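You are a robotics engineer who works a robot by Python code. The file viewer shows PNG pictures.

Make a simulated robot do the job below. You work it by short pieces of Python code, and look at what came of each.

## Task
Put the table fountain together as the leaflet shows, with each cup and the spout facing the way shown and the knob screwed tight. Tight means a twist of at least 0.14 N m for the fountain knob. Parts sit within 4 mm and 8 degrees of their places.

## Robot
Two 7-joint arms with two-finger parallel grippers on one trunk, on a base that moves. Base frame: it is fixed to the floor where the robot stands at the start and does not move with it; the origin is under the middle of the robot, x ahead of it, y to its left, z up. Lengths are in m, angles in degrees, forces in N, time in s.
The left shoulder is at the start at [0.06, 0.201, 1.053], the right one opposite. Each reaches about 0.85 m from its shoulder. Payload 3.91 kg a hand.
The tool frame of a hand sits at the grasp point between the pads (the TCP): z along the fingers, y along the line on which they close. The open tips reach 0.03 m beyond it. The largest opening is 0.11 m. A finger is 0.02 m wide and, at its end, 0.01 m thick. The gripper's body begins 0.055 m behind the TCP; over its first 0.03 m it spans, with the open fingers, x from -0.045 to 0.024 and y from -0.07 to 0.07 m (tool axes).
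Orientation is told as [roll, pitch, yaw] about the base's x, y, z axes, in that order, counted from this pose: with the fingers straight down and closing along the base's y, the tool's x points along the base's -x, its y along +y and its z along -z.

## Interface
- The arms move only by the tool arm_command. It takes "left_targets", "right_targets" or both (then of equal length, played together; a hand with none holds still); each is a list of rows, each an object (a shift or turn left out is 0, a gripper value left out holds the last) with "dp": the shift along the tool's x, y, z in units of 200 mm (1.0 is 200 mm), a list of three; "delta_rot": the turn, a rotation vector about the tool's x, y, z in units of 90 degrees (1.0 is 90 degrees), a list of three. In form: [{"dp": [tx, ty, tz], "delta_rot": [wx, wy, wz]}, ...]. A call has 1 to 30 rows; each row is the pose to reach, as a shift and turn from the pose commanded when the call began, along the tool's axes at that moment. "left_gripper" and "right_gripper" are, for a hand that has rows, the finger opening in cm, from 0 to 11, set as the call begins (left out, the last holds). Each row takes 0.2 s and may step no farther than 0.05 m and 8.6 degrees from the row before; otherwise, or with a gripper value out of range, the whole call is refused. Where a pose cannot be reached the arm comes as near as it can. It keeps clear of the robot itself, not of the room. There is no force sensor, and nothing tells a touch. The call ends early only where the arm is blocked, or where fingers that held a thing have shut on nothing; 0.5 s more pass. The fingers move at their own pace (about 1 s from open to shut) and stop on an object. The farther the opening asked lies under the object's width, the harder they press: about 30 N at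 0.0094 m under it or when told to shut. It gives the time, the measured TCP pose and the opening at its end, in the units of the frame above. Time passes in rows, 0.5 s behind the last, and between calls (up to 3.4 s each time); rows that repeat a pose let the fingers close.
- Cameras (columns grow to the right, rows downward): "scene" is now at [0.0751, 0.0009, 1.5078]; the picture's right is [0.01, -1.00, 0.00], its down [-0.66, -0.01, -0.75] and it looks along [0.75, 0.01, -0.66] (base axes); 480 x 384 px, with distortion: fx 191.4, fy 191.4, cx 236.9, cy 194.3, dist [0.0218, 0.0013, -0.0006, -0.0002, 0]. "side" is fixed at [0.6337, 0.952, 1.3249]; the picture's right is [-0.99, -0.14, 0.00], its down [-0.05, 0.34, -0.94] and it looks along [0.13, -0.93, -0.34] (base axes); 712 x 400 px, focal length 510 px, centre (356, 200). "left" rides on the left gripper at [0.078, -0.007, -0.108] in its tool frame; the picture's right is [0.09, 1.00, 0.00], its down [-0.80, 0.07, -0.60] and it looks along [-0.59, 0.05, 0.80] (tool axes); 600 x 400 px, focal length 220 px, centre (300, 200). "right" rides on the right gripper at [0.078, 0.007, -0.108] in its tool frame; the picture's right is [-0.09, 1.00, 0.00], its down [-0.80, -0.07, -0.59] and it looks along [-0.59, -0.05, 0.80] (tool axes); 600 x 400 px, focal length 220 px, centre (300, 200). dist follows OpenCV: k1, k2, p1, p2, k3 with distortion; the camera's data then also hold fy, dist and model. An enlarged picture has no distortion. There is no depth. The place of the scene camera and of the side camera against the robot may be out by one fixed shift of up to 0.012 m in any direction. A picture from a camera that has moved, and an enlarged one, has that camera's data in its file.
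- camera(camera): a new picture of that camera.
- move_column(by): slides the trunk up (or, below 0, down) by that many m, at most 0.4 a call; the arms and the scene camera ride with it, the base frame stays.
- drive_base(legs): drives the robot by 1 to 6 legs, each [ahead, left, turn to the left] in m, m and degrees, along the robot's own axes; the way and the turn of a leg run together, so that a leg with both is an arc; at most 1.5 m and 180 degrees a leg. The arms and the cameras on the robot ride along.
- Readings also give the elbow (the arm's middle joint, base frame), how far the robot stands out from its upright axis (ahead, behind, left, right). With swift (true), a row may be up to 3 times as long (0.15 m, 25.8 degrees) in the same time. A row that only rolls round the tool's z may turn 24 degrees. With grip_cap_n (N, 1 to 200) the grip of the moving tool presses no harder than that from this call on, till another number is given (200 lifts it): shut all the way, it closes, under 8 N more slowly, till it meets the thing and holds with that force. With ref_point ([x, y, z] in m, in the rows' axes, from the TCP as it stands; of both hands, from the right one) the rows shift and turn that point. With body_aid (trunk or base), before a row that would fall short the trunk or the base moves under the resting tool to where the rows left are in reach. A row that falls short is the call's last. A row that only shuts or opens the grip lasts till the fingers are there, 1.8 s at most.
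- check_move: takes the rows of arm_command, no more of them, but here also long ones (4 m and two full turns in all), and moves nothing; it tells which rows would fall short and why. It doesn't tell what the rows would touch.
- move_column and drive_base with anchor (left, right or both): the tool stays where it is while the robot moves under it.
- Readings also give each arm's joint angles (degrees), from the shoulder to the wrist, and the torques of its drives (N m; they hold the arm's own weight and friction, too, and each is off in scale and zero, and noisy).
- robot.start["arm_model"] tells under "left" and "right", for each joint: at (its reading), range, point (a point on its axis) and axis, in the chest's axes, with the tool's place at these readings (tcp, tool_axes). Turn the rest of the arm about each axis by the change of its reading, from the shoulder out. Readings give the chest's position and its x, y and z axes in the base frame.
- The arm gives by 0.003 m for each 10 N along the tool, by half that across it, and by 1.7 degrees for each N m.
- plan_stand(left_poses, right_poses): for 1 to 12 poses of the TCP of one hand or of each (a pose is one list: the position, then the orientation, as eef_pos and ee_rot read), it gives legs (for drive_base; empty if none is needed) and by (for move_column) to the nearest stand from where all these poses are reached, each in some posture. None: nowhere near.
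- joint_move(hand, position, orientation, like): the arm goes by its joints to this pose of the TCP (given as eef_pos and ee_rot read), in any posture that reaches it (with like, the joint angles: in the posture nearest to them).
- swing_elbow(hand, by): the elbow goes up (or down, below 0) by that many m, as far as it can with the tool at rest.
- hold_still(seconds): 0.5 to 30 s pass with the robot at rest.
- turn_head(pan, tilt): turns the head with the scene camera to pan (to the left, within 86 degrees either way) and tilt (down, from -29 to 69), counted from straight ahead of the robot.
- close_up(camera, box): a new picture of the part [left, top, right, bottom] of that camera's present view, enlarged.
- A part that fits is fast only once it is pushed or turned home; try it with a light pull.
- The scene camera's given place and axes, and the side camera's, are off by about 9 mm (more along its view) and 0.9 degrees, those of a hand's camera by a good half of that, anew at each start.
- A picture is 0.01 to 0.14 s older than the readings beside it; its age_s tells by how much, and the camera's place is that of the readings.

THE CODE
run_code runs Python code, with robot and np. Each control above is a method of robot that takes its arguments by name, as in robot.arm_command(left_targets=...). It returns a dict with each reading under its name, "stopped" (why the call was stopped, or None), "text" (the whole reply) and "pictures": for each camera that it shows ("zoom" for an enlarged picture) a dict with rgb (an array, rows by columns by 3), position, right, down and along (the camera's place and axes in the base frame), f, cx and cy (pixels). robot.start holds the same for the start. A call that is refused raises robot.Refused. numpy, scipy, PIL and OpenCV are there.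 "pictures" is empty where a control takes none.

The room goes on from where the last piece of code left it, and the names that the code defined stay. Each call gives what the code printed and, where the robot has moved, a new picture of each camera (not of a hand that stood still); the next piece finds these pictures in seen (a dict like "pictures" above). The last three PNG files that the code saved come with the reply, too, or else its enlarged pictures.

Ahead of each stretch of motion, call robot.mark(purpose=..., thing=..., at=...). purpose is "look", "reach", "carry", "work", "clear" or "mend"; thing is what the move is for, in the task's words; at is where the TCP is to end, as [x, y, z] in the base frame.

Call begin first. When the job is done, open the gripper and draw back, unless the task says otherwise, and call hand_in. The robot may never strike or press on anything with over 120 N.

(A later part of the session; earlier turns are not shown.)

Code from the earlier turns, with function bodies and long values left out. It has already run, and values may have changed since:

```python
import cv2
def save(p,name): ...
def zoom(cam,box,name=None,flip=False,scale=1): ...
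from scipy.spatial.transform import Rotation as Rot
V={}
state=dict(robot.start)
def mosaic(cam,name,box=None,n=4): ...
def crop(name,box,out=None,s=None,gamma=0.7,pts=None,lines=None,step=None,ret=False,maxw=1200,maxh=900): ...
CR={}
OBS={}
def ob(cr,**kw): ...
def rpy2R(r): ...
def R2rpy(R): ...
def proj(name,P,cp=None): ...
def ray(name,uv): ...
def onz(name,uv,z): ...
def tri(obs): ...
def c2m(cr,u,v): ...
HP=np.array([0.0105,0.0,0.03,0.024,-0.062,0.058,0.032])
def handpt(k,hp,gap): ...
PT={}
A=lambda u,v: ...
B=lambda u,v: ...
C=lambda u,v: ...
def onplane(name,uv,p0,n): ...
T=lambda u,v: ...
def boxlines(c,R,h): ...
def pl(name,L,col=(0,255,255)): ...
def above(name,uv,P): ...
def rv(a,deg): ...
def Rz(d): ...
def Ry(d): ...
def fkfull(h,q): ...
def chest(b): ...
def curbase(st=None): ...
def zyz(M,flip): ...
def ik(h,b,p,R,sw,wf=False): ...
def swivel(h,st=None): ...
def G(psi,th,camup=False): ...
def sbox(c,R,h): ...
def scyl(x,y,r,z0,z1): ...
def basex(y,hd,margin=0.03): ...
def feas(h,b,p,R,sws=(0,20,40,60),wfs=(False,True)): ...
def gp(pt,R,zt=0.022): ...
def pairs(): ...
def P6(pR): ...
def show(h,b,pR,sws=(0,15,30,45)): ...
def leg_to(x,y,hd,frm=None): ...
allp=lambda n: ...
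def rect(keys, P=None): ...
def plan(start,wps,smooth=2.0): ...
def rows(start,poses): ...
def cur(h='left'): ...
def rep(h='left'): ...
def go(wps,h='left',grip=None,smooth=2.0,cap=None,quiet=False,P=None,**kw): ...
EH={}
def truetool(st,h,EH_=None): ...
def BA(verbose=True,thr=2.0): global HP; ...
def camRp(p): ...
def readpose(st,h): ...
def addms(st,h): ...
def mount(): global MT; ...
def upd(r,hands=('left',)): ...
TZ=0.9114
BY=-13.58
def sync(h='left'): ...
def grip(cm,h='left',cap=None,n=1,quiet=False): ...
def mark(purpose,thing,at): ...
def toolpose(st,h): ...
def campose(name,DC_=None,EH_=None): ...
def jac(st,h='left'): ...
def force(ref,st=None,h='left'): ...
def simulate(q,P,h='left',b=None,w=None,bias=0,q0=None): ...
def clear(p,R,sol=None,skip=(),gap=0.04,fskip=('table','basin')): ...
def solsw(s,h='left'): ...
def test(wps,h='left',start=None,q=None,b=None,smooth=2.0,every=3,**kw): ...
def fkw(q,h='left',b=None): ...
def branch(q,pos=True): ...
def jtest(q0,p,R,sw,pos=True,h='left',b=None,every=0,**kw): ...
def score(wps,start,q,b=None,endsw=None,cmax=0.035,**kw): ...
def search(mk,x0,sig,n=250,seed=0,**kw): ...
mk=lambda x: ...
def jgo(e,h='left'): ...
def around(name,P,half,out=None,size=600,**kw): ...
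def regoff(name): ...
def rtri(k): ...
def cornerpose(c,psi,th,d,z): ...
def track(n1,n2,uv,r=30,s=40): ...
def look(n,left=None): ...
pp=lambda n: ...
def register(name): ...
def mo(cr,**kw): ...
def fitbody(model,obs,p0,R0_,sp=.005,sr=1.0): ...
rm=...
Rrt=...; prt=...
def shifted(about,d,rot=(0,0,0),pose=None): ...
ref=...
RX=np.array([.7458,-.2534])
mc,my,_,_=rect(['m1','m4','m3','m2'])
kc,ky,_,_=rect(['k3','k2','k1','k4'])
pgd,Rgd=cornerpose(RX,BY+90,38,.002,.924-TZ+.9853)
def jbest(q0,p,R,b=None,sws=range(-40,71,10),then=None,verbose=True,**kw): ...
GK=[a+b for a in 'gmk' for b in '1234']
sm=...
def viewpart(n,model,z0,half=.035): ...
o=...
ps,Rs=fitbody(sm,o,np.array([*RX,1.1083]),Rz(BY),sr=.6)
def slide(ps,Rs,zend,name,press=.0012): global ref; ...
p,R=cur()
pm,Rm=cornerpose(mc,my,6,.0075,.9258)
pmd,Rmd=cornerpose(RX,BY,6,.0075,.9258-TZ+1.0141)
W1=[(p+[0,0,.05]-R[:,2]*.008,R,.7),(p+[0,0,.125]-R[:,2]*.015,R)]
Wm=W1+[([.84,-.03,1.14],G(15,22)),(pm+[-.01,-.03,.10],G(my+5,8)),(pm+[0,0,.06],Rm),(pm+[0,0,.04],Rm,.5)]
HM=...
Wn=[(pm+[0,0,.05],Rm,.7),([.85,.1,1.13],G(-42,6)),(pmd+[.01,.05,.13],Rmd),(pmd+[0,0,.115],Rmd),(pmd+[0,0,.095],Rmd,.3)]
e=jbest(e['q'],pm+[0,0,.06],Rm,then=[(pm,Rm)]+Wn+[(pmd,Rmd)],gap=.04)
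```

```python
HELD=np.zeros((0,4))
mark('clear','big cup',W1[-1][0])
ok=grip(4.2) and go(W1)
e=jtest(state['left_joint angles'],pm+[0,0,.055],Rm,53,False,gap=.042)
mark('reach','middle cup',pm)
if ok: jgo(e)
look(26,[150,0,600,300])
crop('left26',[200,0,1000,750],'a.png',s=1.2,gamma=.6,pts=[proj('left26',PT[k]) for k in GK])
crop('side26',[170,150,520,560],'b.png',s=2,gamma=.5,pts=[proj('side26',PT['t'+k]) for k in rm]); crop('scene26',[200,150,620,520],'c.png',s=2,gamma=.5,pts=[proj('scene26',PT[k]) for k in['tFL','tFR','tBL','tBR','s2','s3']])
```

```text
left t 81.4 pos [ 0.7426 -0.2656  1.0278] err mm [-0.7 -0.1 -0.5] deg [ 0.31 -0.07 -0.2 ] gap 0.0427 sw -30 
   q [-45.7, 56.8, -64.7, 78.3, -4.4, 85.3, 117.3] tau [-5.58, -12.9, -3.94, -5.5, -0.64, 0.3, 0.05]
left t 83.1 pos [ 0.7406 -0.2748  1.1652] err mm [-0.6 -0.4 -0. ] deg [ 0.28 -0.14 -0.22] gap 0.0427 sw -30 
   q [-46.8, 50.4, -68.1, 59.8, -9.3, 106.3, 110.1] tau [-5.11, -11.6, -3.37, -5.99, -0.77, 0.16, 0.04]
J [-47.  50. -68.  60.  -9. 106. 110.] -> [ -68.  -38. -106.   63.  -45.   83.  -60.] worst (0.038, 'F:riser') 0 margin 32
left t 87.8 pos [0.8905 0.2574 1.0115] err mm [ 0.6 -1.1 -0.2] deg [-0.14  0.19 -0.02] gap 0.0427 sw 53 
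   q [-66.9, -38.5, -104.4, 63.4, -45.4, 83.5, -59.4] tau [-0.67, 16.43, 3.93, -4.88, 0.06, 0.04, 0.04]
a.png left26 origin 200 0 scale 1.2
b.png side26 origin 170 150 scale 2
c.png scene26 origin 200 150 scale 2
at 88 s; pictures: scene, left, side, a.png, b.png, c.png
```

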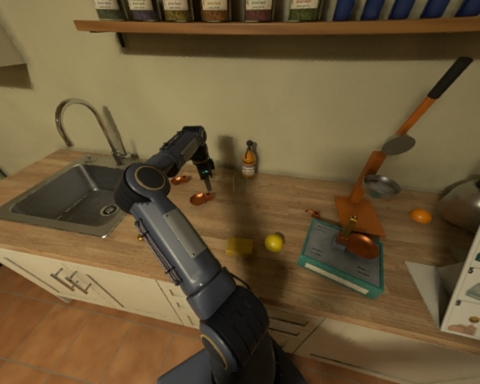

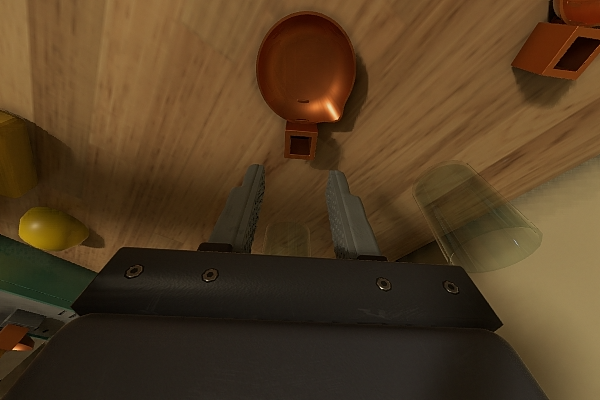

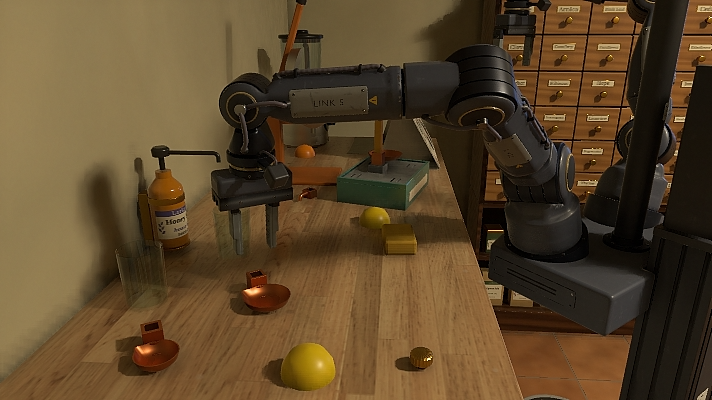

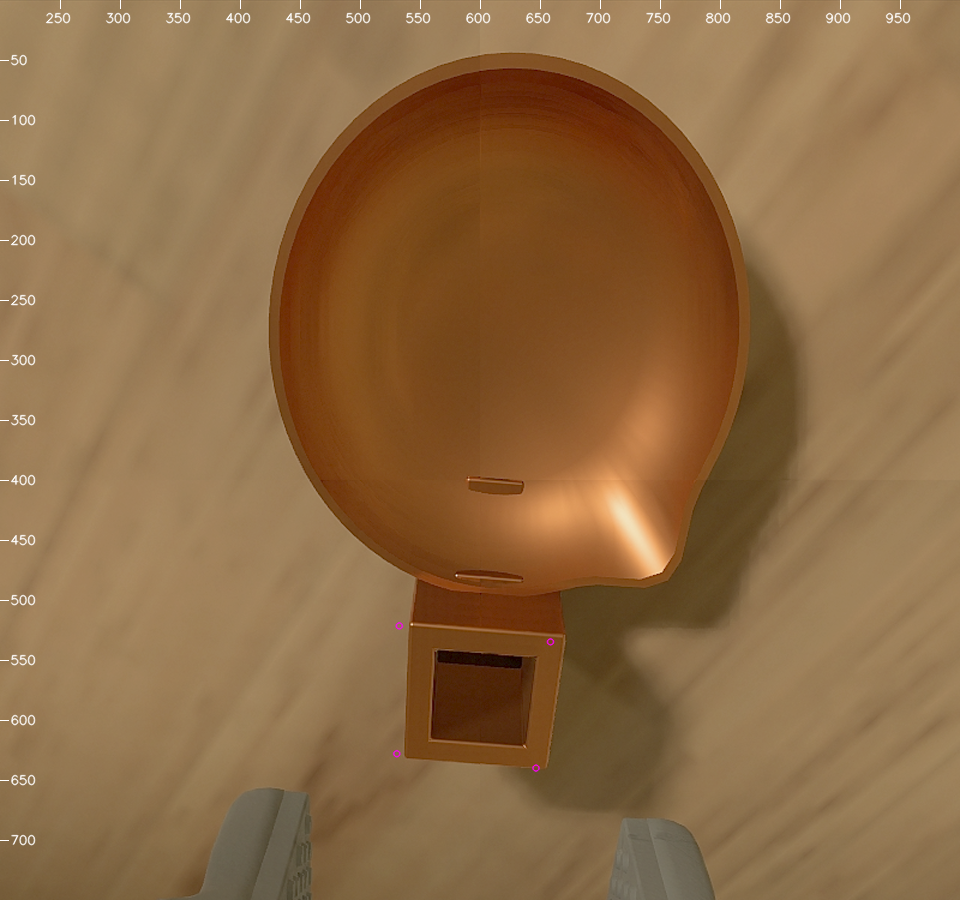

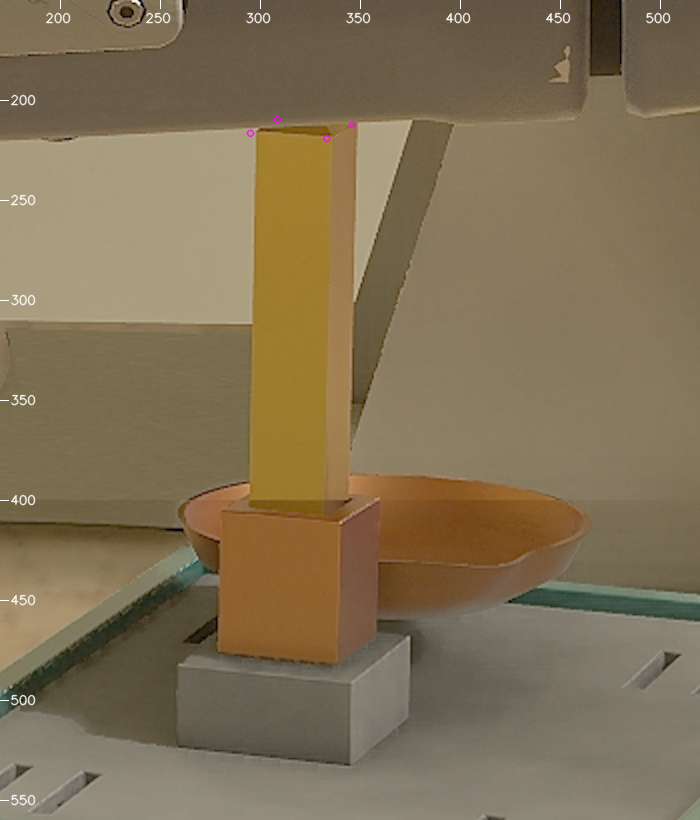

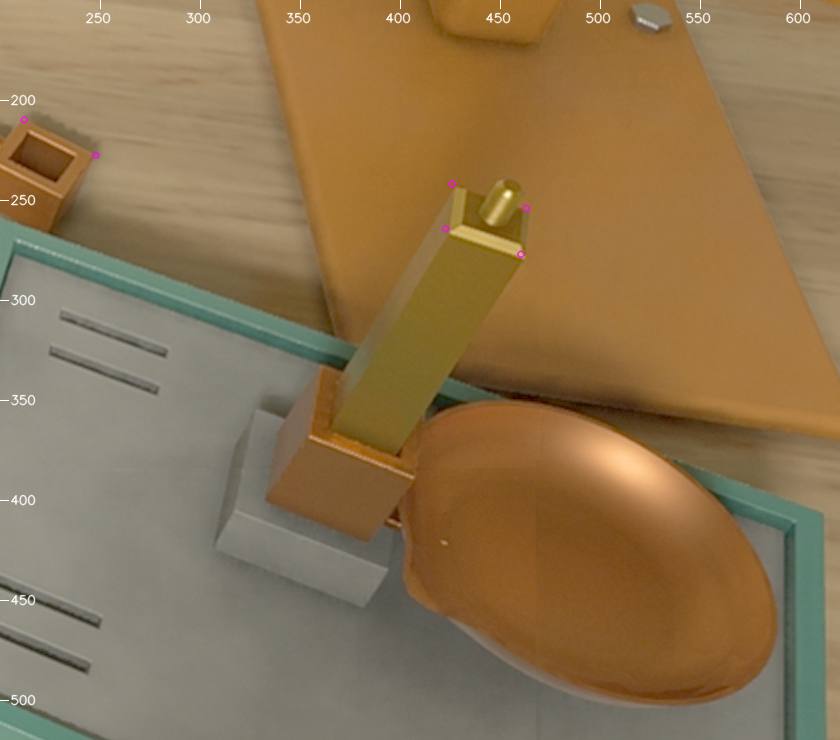

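```python
def usecmd(h='left',w=.75):
    p,R=toolpose(state,h); EH[(state['clock'],h)]=np.concatenate([(cur(h)[0]-p)*w,np.zeros(3)])
def settop(o):
    global prt,Rrt,RX
    prt,Rrt=fitbody(rm,o,prt,Rz(BY),sr=.7); RX=prt[:2].copy(); print('riser top',prt)
    for k in rm: PT['t'+k]=prt+Rrt@rm[k]
ob('c.png',s2=(26,120),s3=(95,155),bBRt=(823,513)); register('scene26')
settop(mo('b.png',BL=(256,130),FL=(332,136))+mo('c.png',BL=(456,187),FL=(449,232),FR=(526,258),BR=(530,210)))
usecmd()
c_,y_,u_,w_=rect(None,[onz(*A(*q),.9400) for q in[(565,634),(409,623),(404,757),(546,768)]]); print(c_,y_,u_,w_)
mc2=.3*mc+.7*c_; my2=.2*my+.8*y_
pm,Rm=cornerpose(mc2,my2,6,.0075,.9258); pmd,Rmd=cornerpose(RX,BY,6,.0075,.9258-TZ+1.0141)
Wn=[(pm+[0,0,.05],Rm,.7),([.85,.1,1.13],G(-42,6)),(pmd+[.01,.05,.13],Rmd),(pmd+[0,0,.118],Rmd),(pmd+[0,0,.096],Rmd,.3)]
go([(pm,Rm,.45)],grip=3.8,smooth=1.4); grip(0)
HELD=HM; e=test(Wn,gap=.025,every=0)
if .022<state['left_finger_gap']<.028 and e['q'][0]>-100:
    mark('carry','middle cup',pmd); go(Wn)
    look(27,[150,0,450,300]); viewpart(27,sm,1.110)
```

```text
reg scene26 [-0.4  0.1  0.3] [ 0.01  0.   -0.01] max res 0.8
fit d mm [-1.11 -0.64  0.34] deg [ 0.04 -0.2   0.04] sd [0.19 0.18 0.19] [0.62 0.59 0.54] 
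 res [ 0.2  0.5  0.4  0.3  0.2 -0.5  0.4 -0.4 -0.4 -0.6  0.2  0.3]
riser top [ 0.7447 -0.2543  1.0948]
[0.8909 0.2603 0.94  ] -53.57 0.0257 0.0255
left t 89.1 pos [0.8901 0.2611 0.9559] err mm [-0.2  0.9 -0.8] deg [-0.18  0.38 -0.07] gap 0.0385 sw 53 
   q [-67.3, -42.9, -106.8, 67.1, -48.6, 77.5, -57.6] tau [-0.3, 17.01, 4.27, -4.32, 0.05, -0.05, 0.07]
left t 89.9 pos [0.8899 0.2594 0.957 ] err mm [-0.4 -0.7  0.4] deg [ 0.06  0.18 -0.08] gap 0.0249 sw 55 
   q [-67.2, -42.8, -106.7, 67.4, -48.7, 77.2, -57.4] tau [0.17, 16.73, 4.01, -4.23, 0.02, -0.05, 0.06]
18 rows; worst (0.002, 'F:riser') 17 joint margin 29 end [-49.  22. -56.  80.  -5.  81.  29.] sw 3
left t 94.4 pos [ 0.745  -0.2531  1.1543] err mm [ 1.   1.  -1.1] deg [-0.21  0.08 -0.07] gap 0.0249 sw 5 
   q [-47.9, 19.8, -53.4, 80.5, -7.2, 80.7, 30.3] tau [-3.35, -5.5, -0.18, -7.84, -0.1, -0.08, -0.04]
a.png side27 origin 236 71 scale 4.5455
b.png scene27 origin 384 152 scale 5.2632
at 94 s; pictures: scene, left, side, a.png, b.png
```

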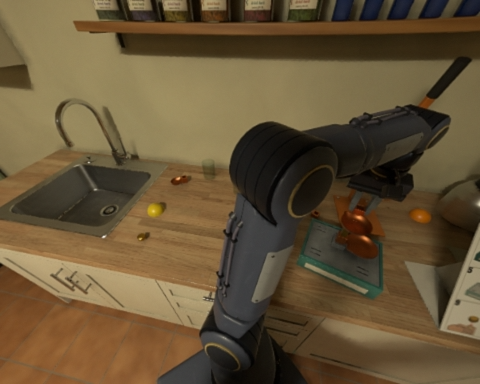

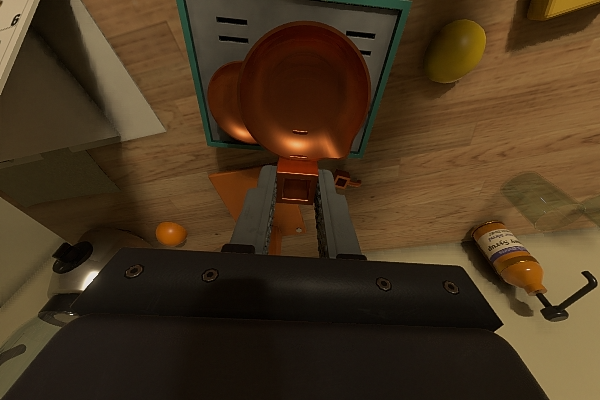

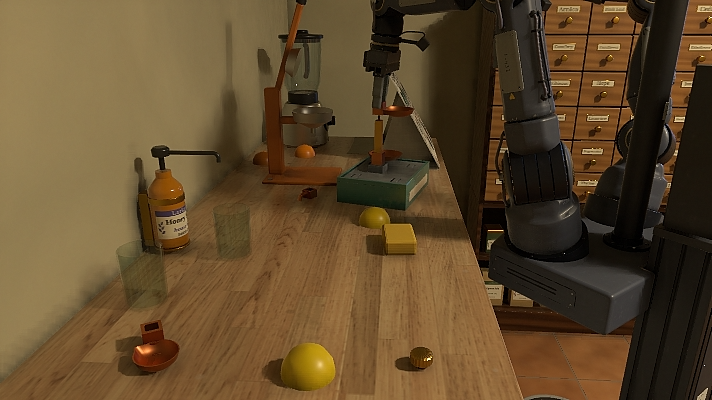

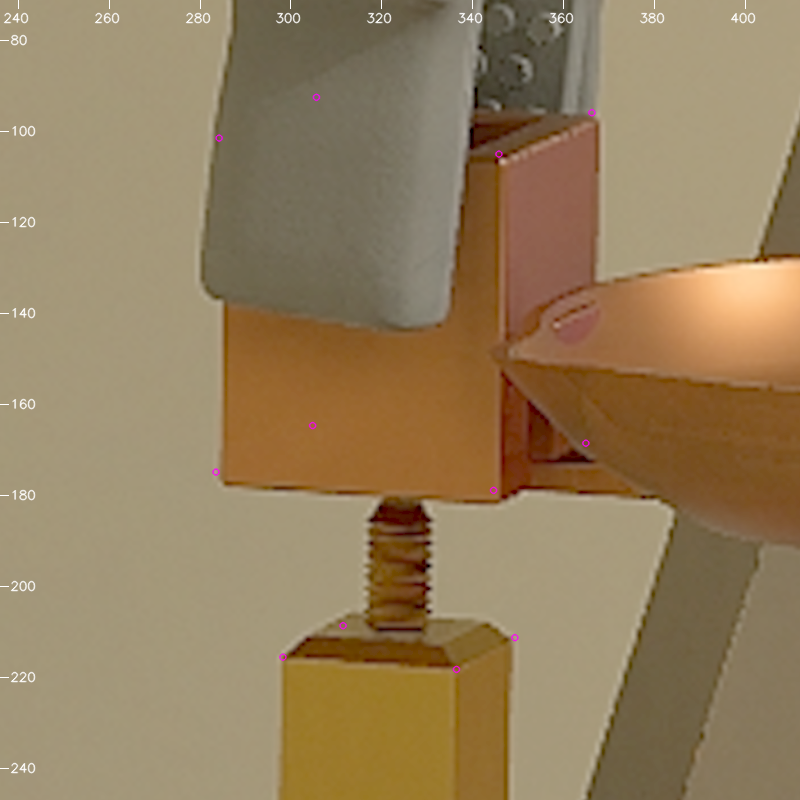

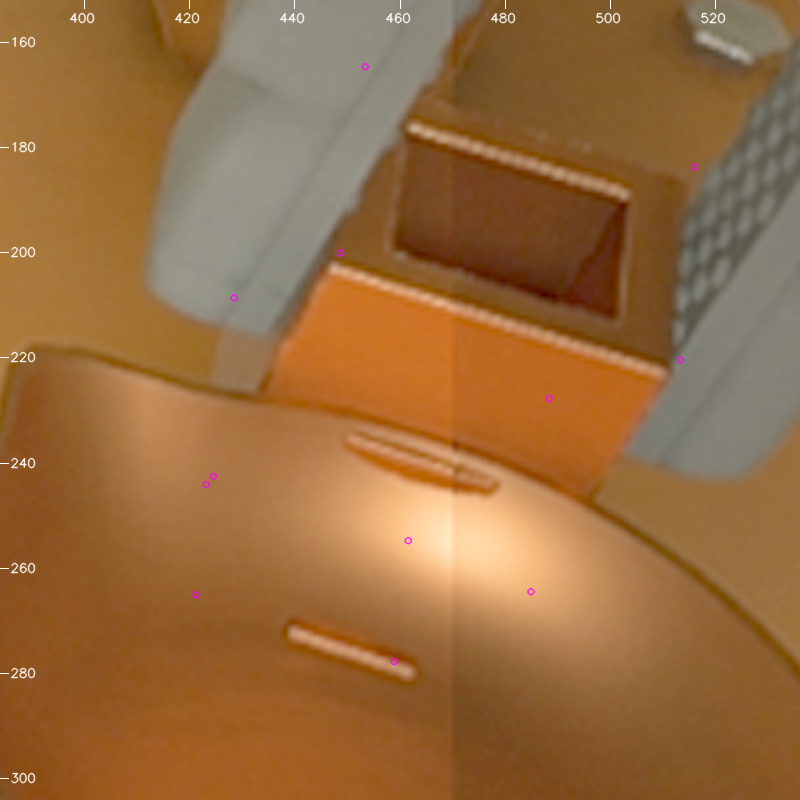

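```python
def strack(n1,n2,P,r=14,s=10):
    g=lambda n:cv2.cvtColor(V[n]['rgb'],cv2.COLOR_RGB2GRAY).astype(np.float32); u1=proj(n1,P); u2=proj(n2,P)
    t=cv2.getRectSubPix(g(n1),(2*r+1,2*r+1),tuple(map(float,u1-.5))); w=cv2.getRectSubPix(g(n2),(2*(r+s)+1,2*(r+s)+1),tuple(map(float,u2-.5)))
    m=cv2.matchTemplate(w,t,cv2.TM_CCOEFF_NORMED); _,v,_,(x,y)=cv2.minMaxLoc(m)
    if not(0<x<2*s and 0<y<2*s): return u2,0
    sub=lambda a,b,c:.5*(a-c)/(a-2*b+c)
    return u2+[x-s+sub(*m[y,x-1:x+2]),y-s+sub(*m[y-1:y+2,x])],v
def autoreg(n,ref='scene26',keys=('bBLt','bFLt','bFRt','bBRt','lTL','lBR','bFLb')):
    for k in keys:
        uv,v=strack(ref,n,PT[k])
        if v>.93: OBS[(n,k)]=tuple(uv)
    print(n,[k for (m,k) in OBS if m==n]); register(n)
autoreg('scene27')
o=mo('a.png',FLt=(501,161),FRt=(598,118),BLb=(221,485),FLb=(500,503))+mo('b.png',FLt=(328,267),FRt=(669,375),BRt=(685,181))
ps,Rs=fitbody(sm,o,np.array([*RX,1.110]),Rz(BY),sr=.5)
slide(ps,Rs,1.0141,'middle cup')
look(28); crop('side28',[170,100,520,560],'a.png',s=2,gamma=.5)
```

```text
scene27 ['bFRt', 'bBRt', 'lTL', 'lBR', 'bFLb']
reg scene27 [-0.2  0.1 -0.1] [-0.01  0.02 -0.  ] max res 0.5
fit d mm [-0.73  0.54 -0.94] deg [ 0.07  0.1  -0.34] sd [0.17 0.26 0.14] [0.38 0.31 0.35] 
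 res [ 0.9  1.1  0.4  1.5  0.5 -0.2  0.1 -0.2  0.5 -1.2  0.1 -1.1  0.1 -0.8]
correct [ 0.84 -0.35  0.  ] [-0.07 -0.1   0.44]
left t 95.9 pos [ 0.7444 -0.2548  1.1323] err mm [-0.3 -0.2  0. ] deg [0.04 0.16 0.07] gap 0.0249 sw 5 
   q [-47.0, 20.5, -53.2, 83.8, -6.8, 76.8, 30.7] tau [-3.63, -5.24, 0.13, -7.38, -0.06, -0.14, 0.06]
[-0.57 -0.62 -1.17  0.03 -0.12  0.09]
left t 97.4 pos [ 0.7443 -0.2545  1.0618] err mm [-0.4  0.1  2.5] deg [ 0.09  0.07 -0.04] gap 0.0249 sw 3 
   q [-43.0, 23.3, -51.7, 93.4, -5.1, 64.2, 29.8] tau [-2.55, -4.46, 0.13, -5.12, 0.1, -0.04, -0.01]
[-0.84  0.1  -7.56 -0.17 -0.1   0.01]
a.png side28 origin 170 100 scale 2
at 97 s; pictures: scene, left, side, a.png
```

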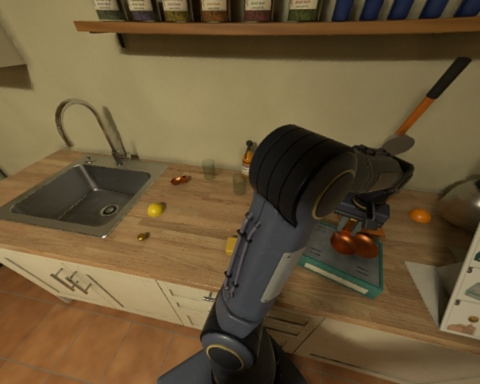

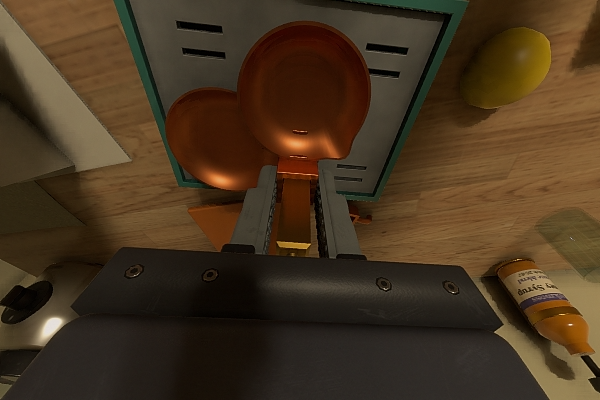

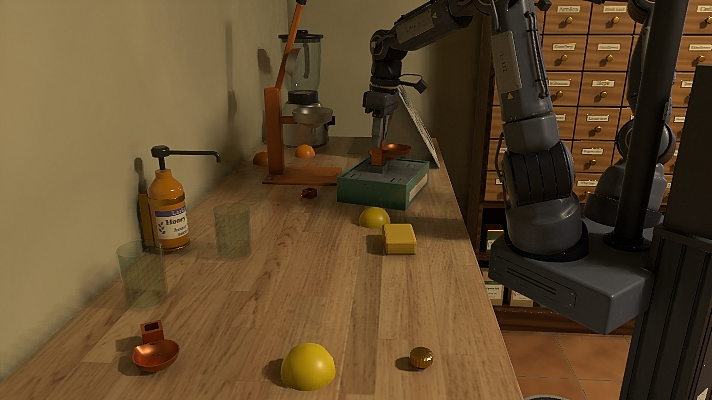

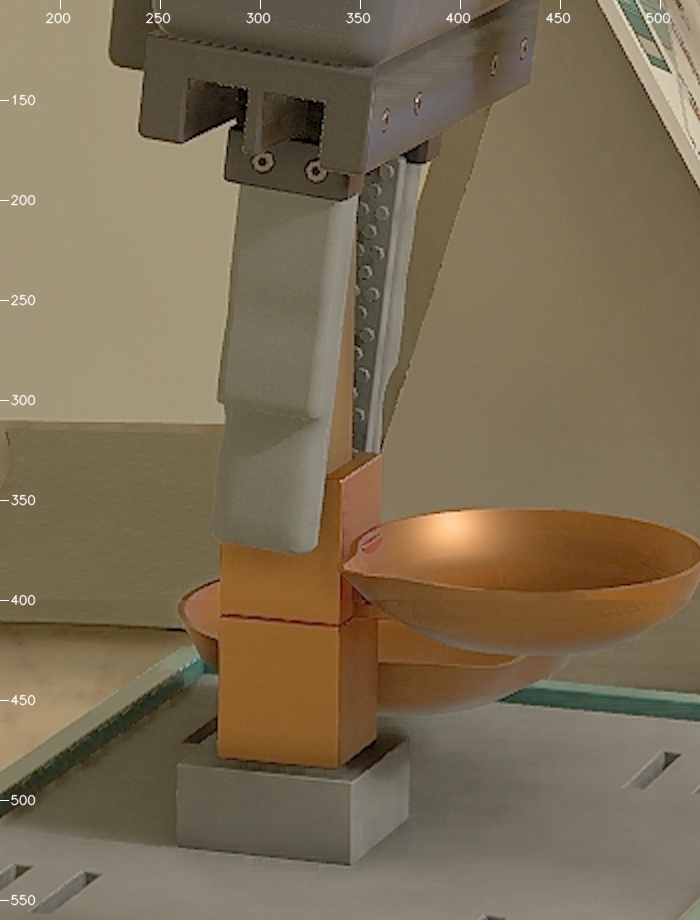

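```python
CR['t']=('side0',480,1240,3)
for d in(.0135,.0145,.016): print('rim z',onplane(*T(410,372),kc+Rz(ky)@[-d,0,0],Rz(ky)[:,0])[2],end=' ')
print('top',onplane(*T(388,261),kc+Rz(ky)@[-.0127,0,0],Rz(ky)[:,0])[2])
mosaic('side','side28k',[110,305,228,371],6); crop('side28k',[100,60,460,400],'a.png',s=2.5,gamma=.6)
crop('left21',[1050,660,1400,860],'b.png',s=3.2,gamma=.6,pts=[proj('left21',PT[k]) for k in GK]); crop('left26',[1400,0,1800,400],'c.png',s=2,gamma=.6,pts=[proj('left26',PT[k]) for k in GK])
HELD=np.zeros((0,4)); p,R=cur(); kc2=kc+[.0005,.0015,0]
for th in(22,28,34):
    pk,Rk=cornerpose(kc2,ky+90,th,.004,.9315); pkd,Rkd=cornerpose(RX,BY,th,.004,.9315-TZ+1.0429)
    Wk=[(p+[0,0,.05],R,.7),(p+[0,0,.10],R),([.85,.08,1.14],G(10,th*.7)),(pk+[-.03,-.03,.10],Rk),(pk+[0,0,.06],Rk),(pk+[0,0,.035],Rk,.5)]
    e=test(Wk,gap=.04,every=0); e=test([(pk,Rk,.4)],**e,every=0)
    Wl=[(pk+[0,0,.04],Rk,.7),([.88,.25,1.09],G(22,th)),(pkd+[.01,.05,.10],Rkd),(pkd+[0,0,.088],Rkd),(pkd+[0,0,.066],Rkd,.3)]
    e=test(Wl,**e,gap=.025,every=0); print()
```

```text
rim z 0.925970125339889 rim z 0.9266008078727788 rim z 0.9275468316721136 top 0.9396643673649951
a.png side28k origin 100 60 scale 2.5
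b.png left21 origin 1050 660 scale 3.2
c.png left26 origin 1400 0 scale 2
22 rows; worst (0.001, 'F:riser') 0 joint margin 26 end [ -81.  -51. -113.   29.  -63.   73.   10.] sw 61
4 rows; worst (0.041, 'glass2') 3 joint margin 28 end [ -80.  -53. -113.   33.  -63.   69.   12.] sw 60
21 rows; worst (0.025, 'F:riser') 20 joint margin 31 end [-38.   8. -27.  92. -33.  70.  50.] sw 21

22 rows; worst (0.001, 'F:riser') 0 joint margin 34 end [ -73.  -50. -105.   43.  -69.   64.   18.] sw 63
4 rows; worst (0.044, 'glass2') 3 joint margin 31 end [ -72.  -53. -107.   46.  -70.   61.   20.] sw 62
21 rows; worst (0.026, 'F:riser') 20 joint margin 32 end [-39.   6. -24.  97. -40.  67.  57.] sw 23

22 rows; worst (0.001, 'F:riser') 0 joint margin 34 end [ -67.  -50. -100.   53.  -76.   57.   25.] sw 65
4 rows; worst (0.047, 'glass2') 3 joint margin 31 end [ -67.  -53. -102.   55.  -78.   54.   27.] sw 64
21 rows; worst (0.026, 'F:riser') 20 joint margin 32 end [-40.   4. -22. 102. -48.  64.  64.] sw 24
at 97 s; pictures: a.png, b.png, c.png
```

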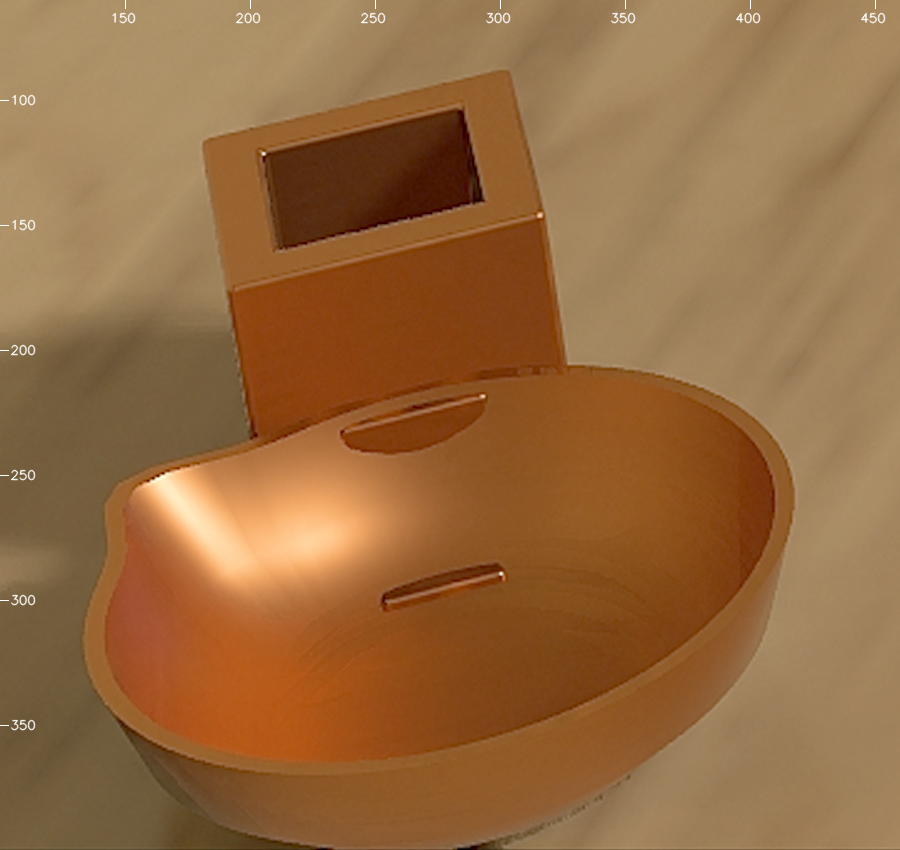

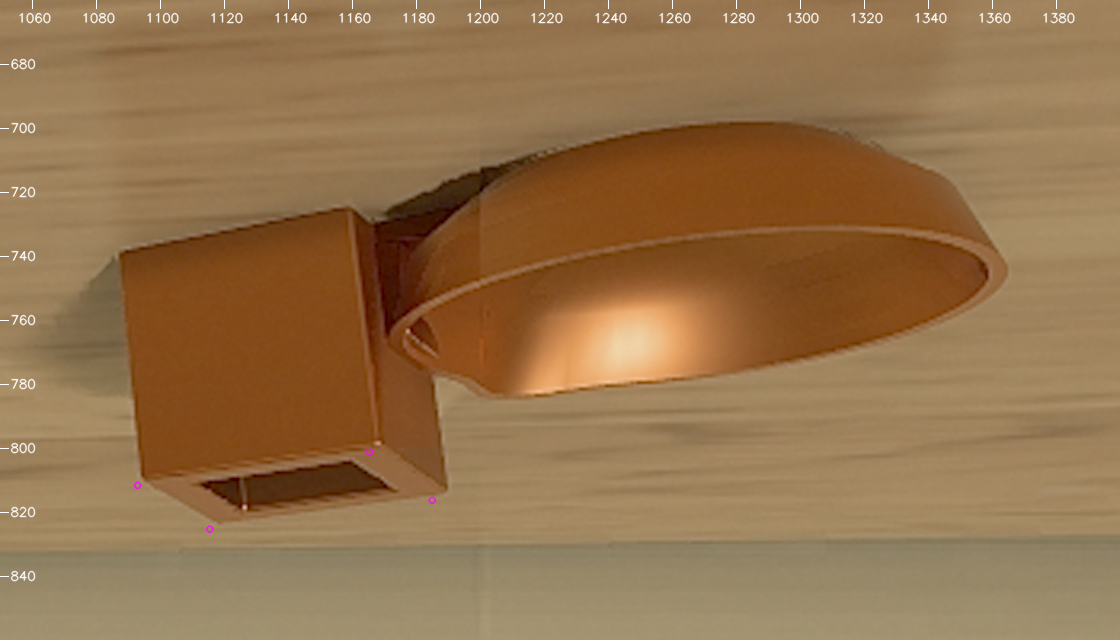

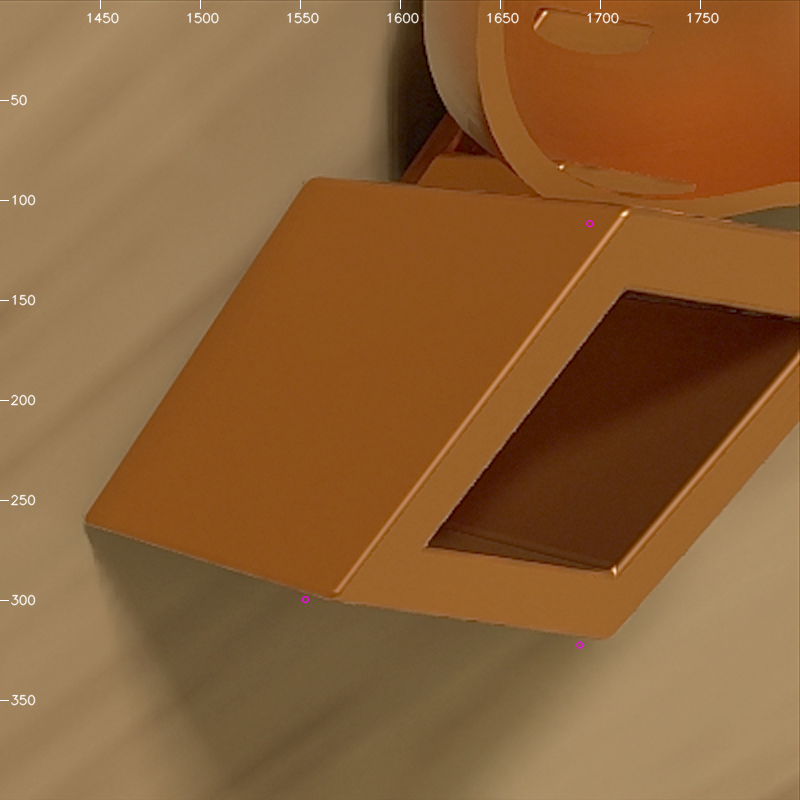

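```python
pk,Rk=cornerpose(kc2,ky+90,22,.006,.9292)
Wk=[(p+[0,0,.05],R,.7),(p+[0,0,.10],R),([.85,.08,1.14],G(10,15)),(pk+[-.03,-.03,.10],Rk),(pk+[0,0,.06],Rk),(pk+[0,0,.035],Rk,.5)]
mark('clear','middle cup',p+[0,0,.1])
ok=go([(p+[0,0,.002],R,.1)],grip=4.1,smooth=1)
mark('reach','small cup',pk)
if ok: go(Wk)
look(29,[150,0,450,300]); usecmd()
crop('left29',[300,350,1100,850],'a.png',s=1.4,gamma=.6,pts=[proj('left29',PT[k]) for k in GK])
autoreg('scene29')
save(np.hstack([around(n,prt,.02,None,size=600,gamma=.5,ret=True,pts=[proj(n,PT['t'+k]) for k in rm]) for n in('side29','scene29')]),'b.png')
mosaic('side','side29k',[110,280,228,346],6); p,R=cur(); crop('side29k',[100,60,460,400],'c.png',s=2.5,gamma=.6,pts=[proj('side29k',p+R@handpt(k,HP,state['left_finger_gap'])) for k in('tpp','tpm','tmp','tmm')])
```

```text
left t 98.3 pos [ 0.7447 -0.2544  1.0616] err mm [0.1 0.2 0.4] deg [ 0.02  0.19 -0.04] gap 0.0413 sw 2 
   q [-42.9, 23.5, -51.6, 93.3, -5.1, 64.2, 29.8] tau [-4.26, -6.94, -0.47, -6.67, -0.11, -0.12, 0.09]
left t 103.7 pos [0.9738 0.4163 0.9945] err mm [ 0.3 -1.  -1.2] deg [-0.17  0.21 -0.29] gap 0.0413 sw 61 
   q [-79.6, -51.1, -110.4, 31.9, -64.0, 72.8, 11.0] tau [0.39, 21.28, 2.72, -4.07, -0.09, -0.47, 0.07]
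a.png left29 origin 300 350 scale 1.4
scene29 ['bBLt', 'bFLt', 'bFRt', 'bBRt', 'lTL', 'lBR', 'bFLb']
reg scene29 [-0.2  0.2  0.3] [ 0.01  0.01 -0.01] max res 0.3
c.png side29k origin 100 60 scale 2.5
at 104 s; pictures: scene, left, side, a.png, b.png, c.png
```

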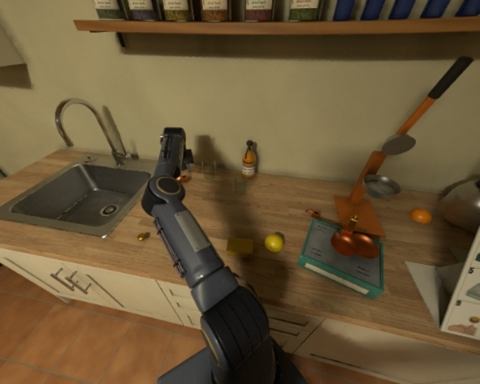

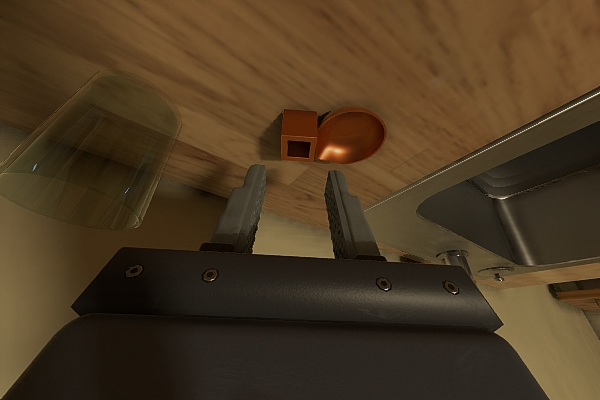

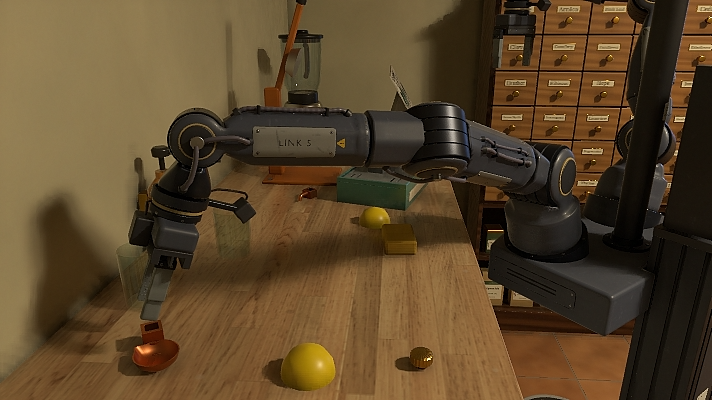

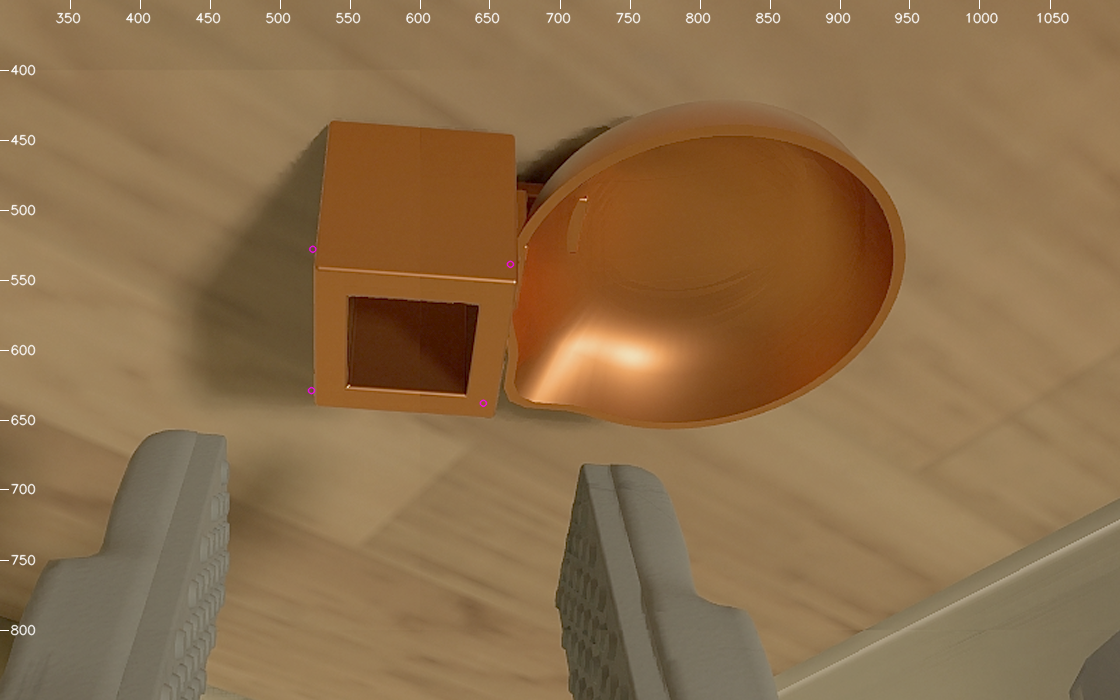

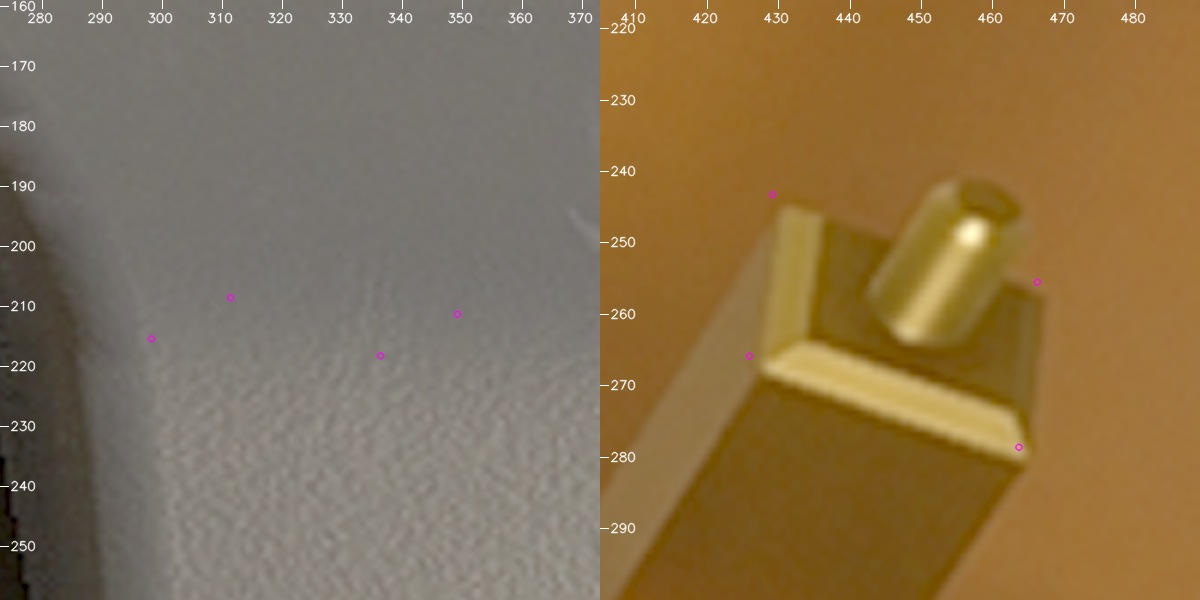

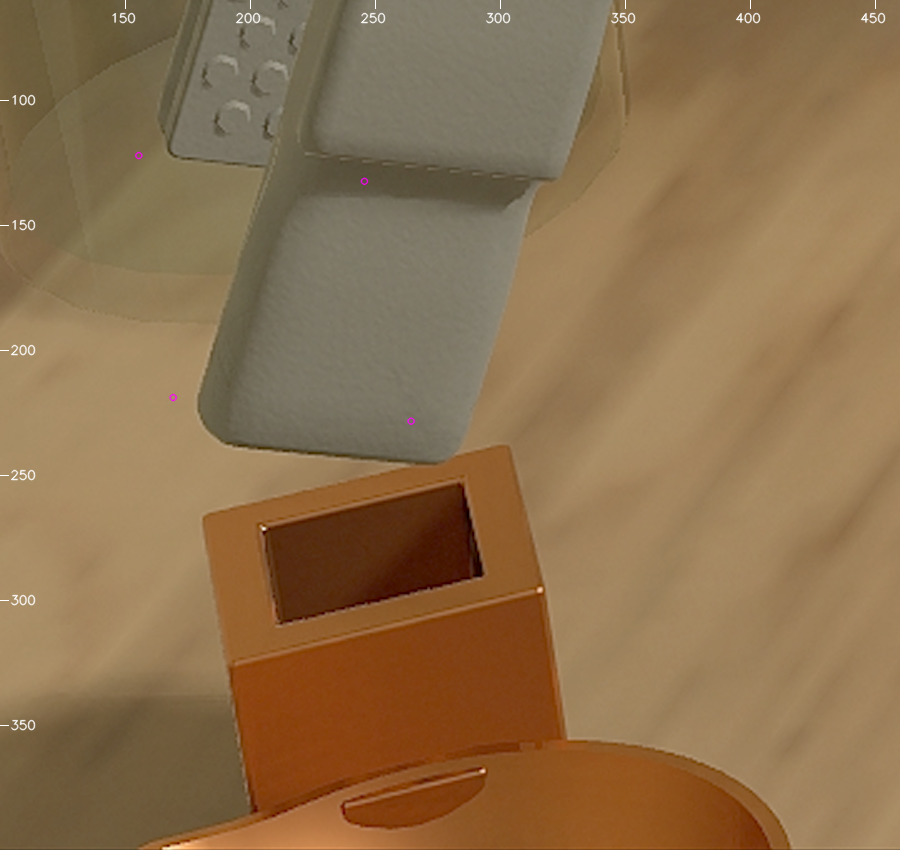

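```python
c_,y_,u_,w_=rect(None,[onz(*A(*q),.9404) for q in[(518,282),(315,266),(315,405),(495,418)]]); print(c_,y_,u_,w_,Rz(-y_)@(c_-kc))
pk,Rk=cornerpose(c_,y_,22,.006,.9297); pkd,Rkd=cornerpose(RX+[-.0008,-.0005],BY,22,.006,.9292-TZ+1.0429)
ref=dict(state); go([(pk,Rk,.35)],smooth=1.2); print(force(ref)); grip(0)
mosaic('left','left30',[150,100,450,300])
Wl=[(pk+[0,0,.04],Rk,.6),([.88,.25,1.09],G(22,22)),(pkd+[.01,.05,.10],Rkd),(pkd+[0,0,.09],Rkd),(pkd+[0,0,.068],Rkd,.3)]
e=test(Wl,gap=.025,every=0); P=plan(cur(),Wl)
if .022<state['left_finger_gap']<.028:
    mark('carry','small cup',pkd); go(Wl)
    look(31,[150,100,450,300]); viewpart(31,sm,1.111)
    save(np.hstack([crop(n,[400,0,1050,500],s=1,gamma=.6,ret=True) for n in('left30','left31')]),'c.png')
```

```text
[0.9807 0.4221 0.9404] 33.98 0.0258 0.0255 [0.002  0.001  0.0009]
left t 104.8 pos [0.9749 0.4182 0.9608] err mm [ 0.8  0.5 -0.5] deg [-0.14  0.27 -0.24] gap 0.0413 sw 61 
   q [-78.7, -53.4, -111.1, 34.7, -65.0, 69.1, 13.2] tau [0.19, 20.98, 2.57, -3.9, -0.15, -0.46, 0.03]
[ 0.29 -0.02 -0.57  0.07  0.04 -0.01]
left t 105.8 pos [0.9735 0.4166 0.9606] err mm [-0.5 -1.1 -0.6] deg [-0.05 -0.23 -0.27] gap 0.0249 sw 61 
   q [-77.9, -53.2, -110.9, 36.0, -64.9, 68.2, 13.8] tau [0.4, 20.84, 2.92, -4.2, -0.14, -0.37, 0.03]
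22 rows; worst (0.025, 'F:riser') 21 joint margin 31 end [-40.   8. -28.  92. -33.  70.  51.] sw 21
left t 111.3 pos [ 0.7349 -0.2525  1.1609] err mm [-1.2  0.4  0.6] deg [-0.    0.02  0.04] gap 0.0249 sw 22 
   q [-36.2, 7.3, -23.4, 92.7, -34.0, 71.2, 51.8] tau [-3.11, -5.01, 1.37, -7.29, -0.4, -0.21, 0.05]
a.png side31 origin 236 68 scale 4.5455
b.png scene31 origin 386 150 scale 5.2632
at 111 s; pictures: scene, left, side, a.png, b.png, c.png
```

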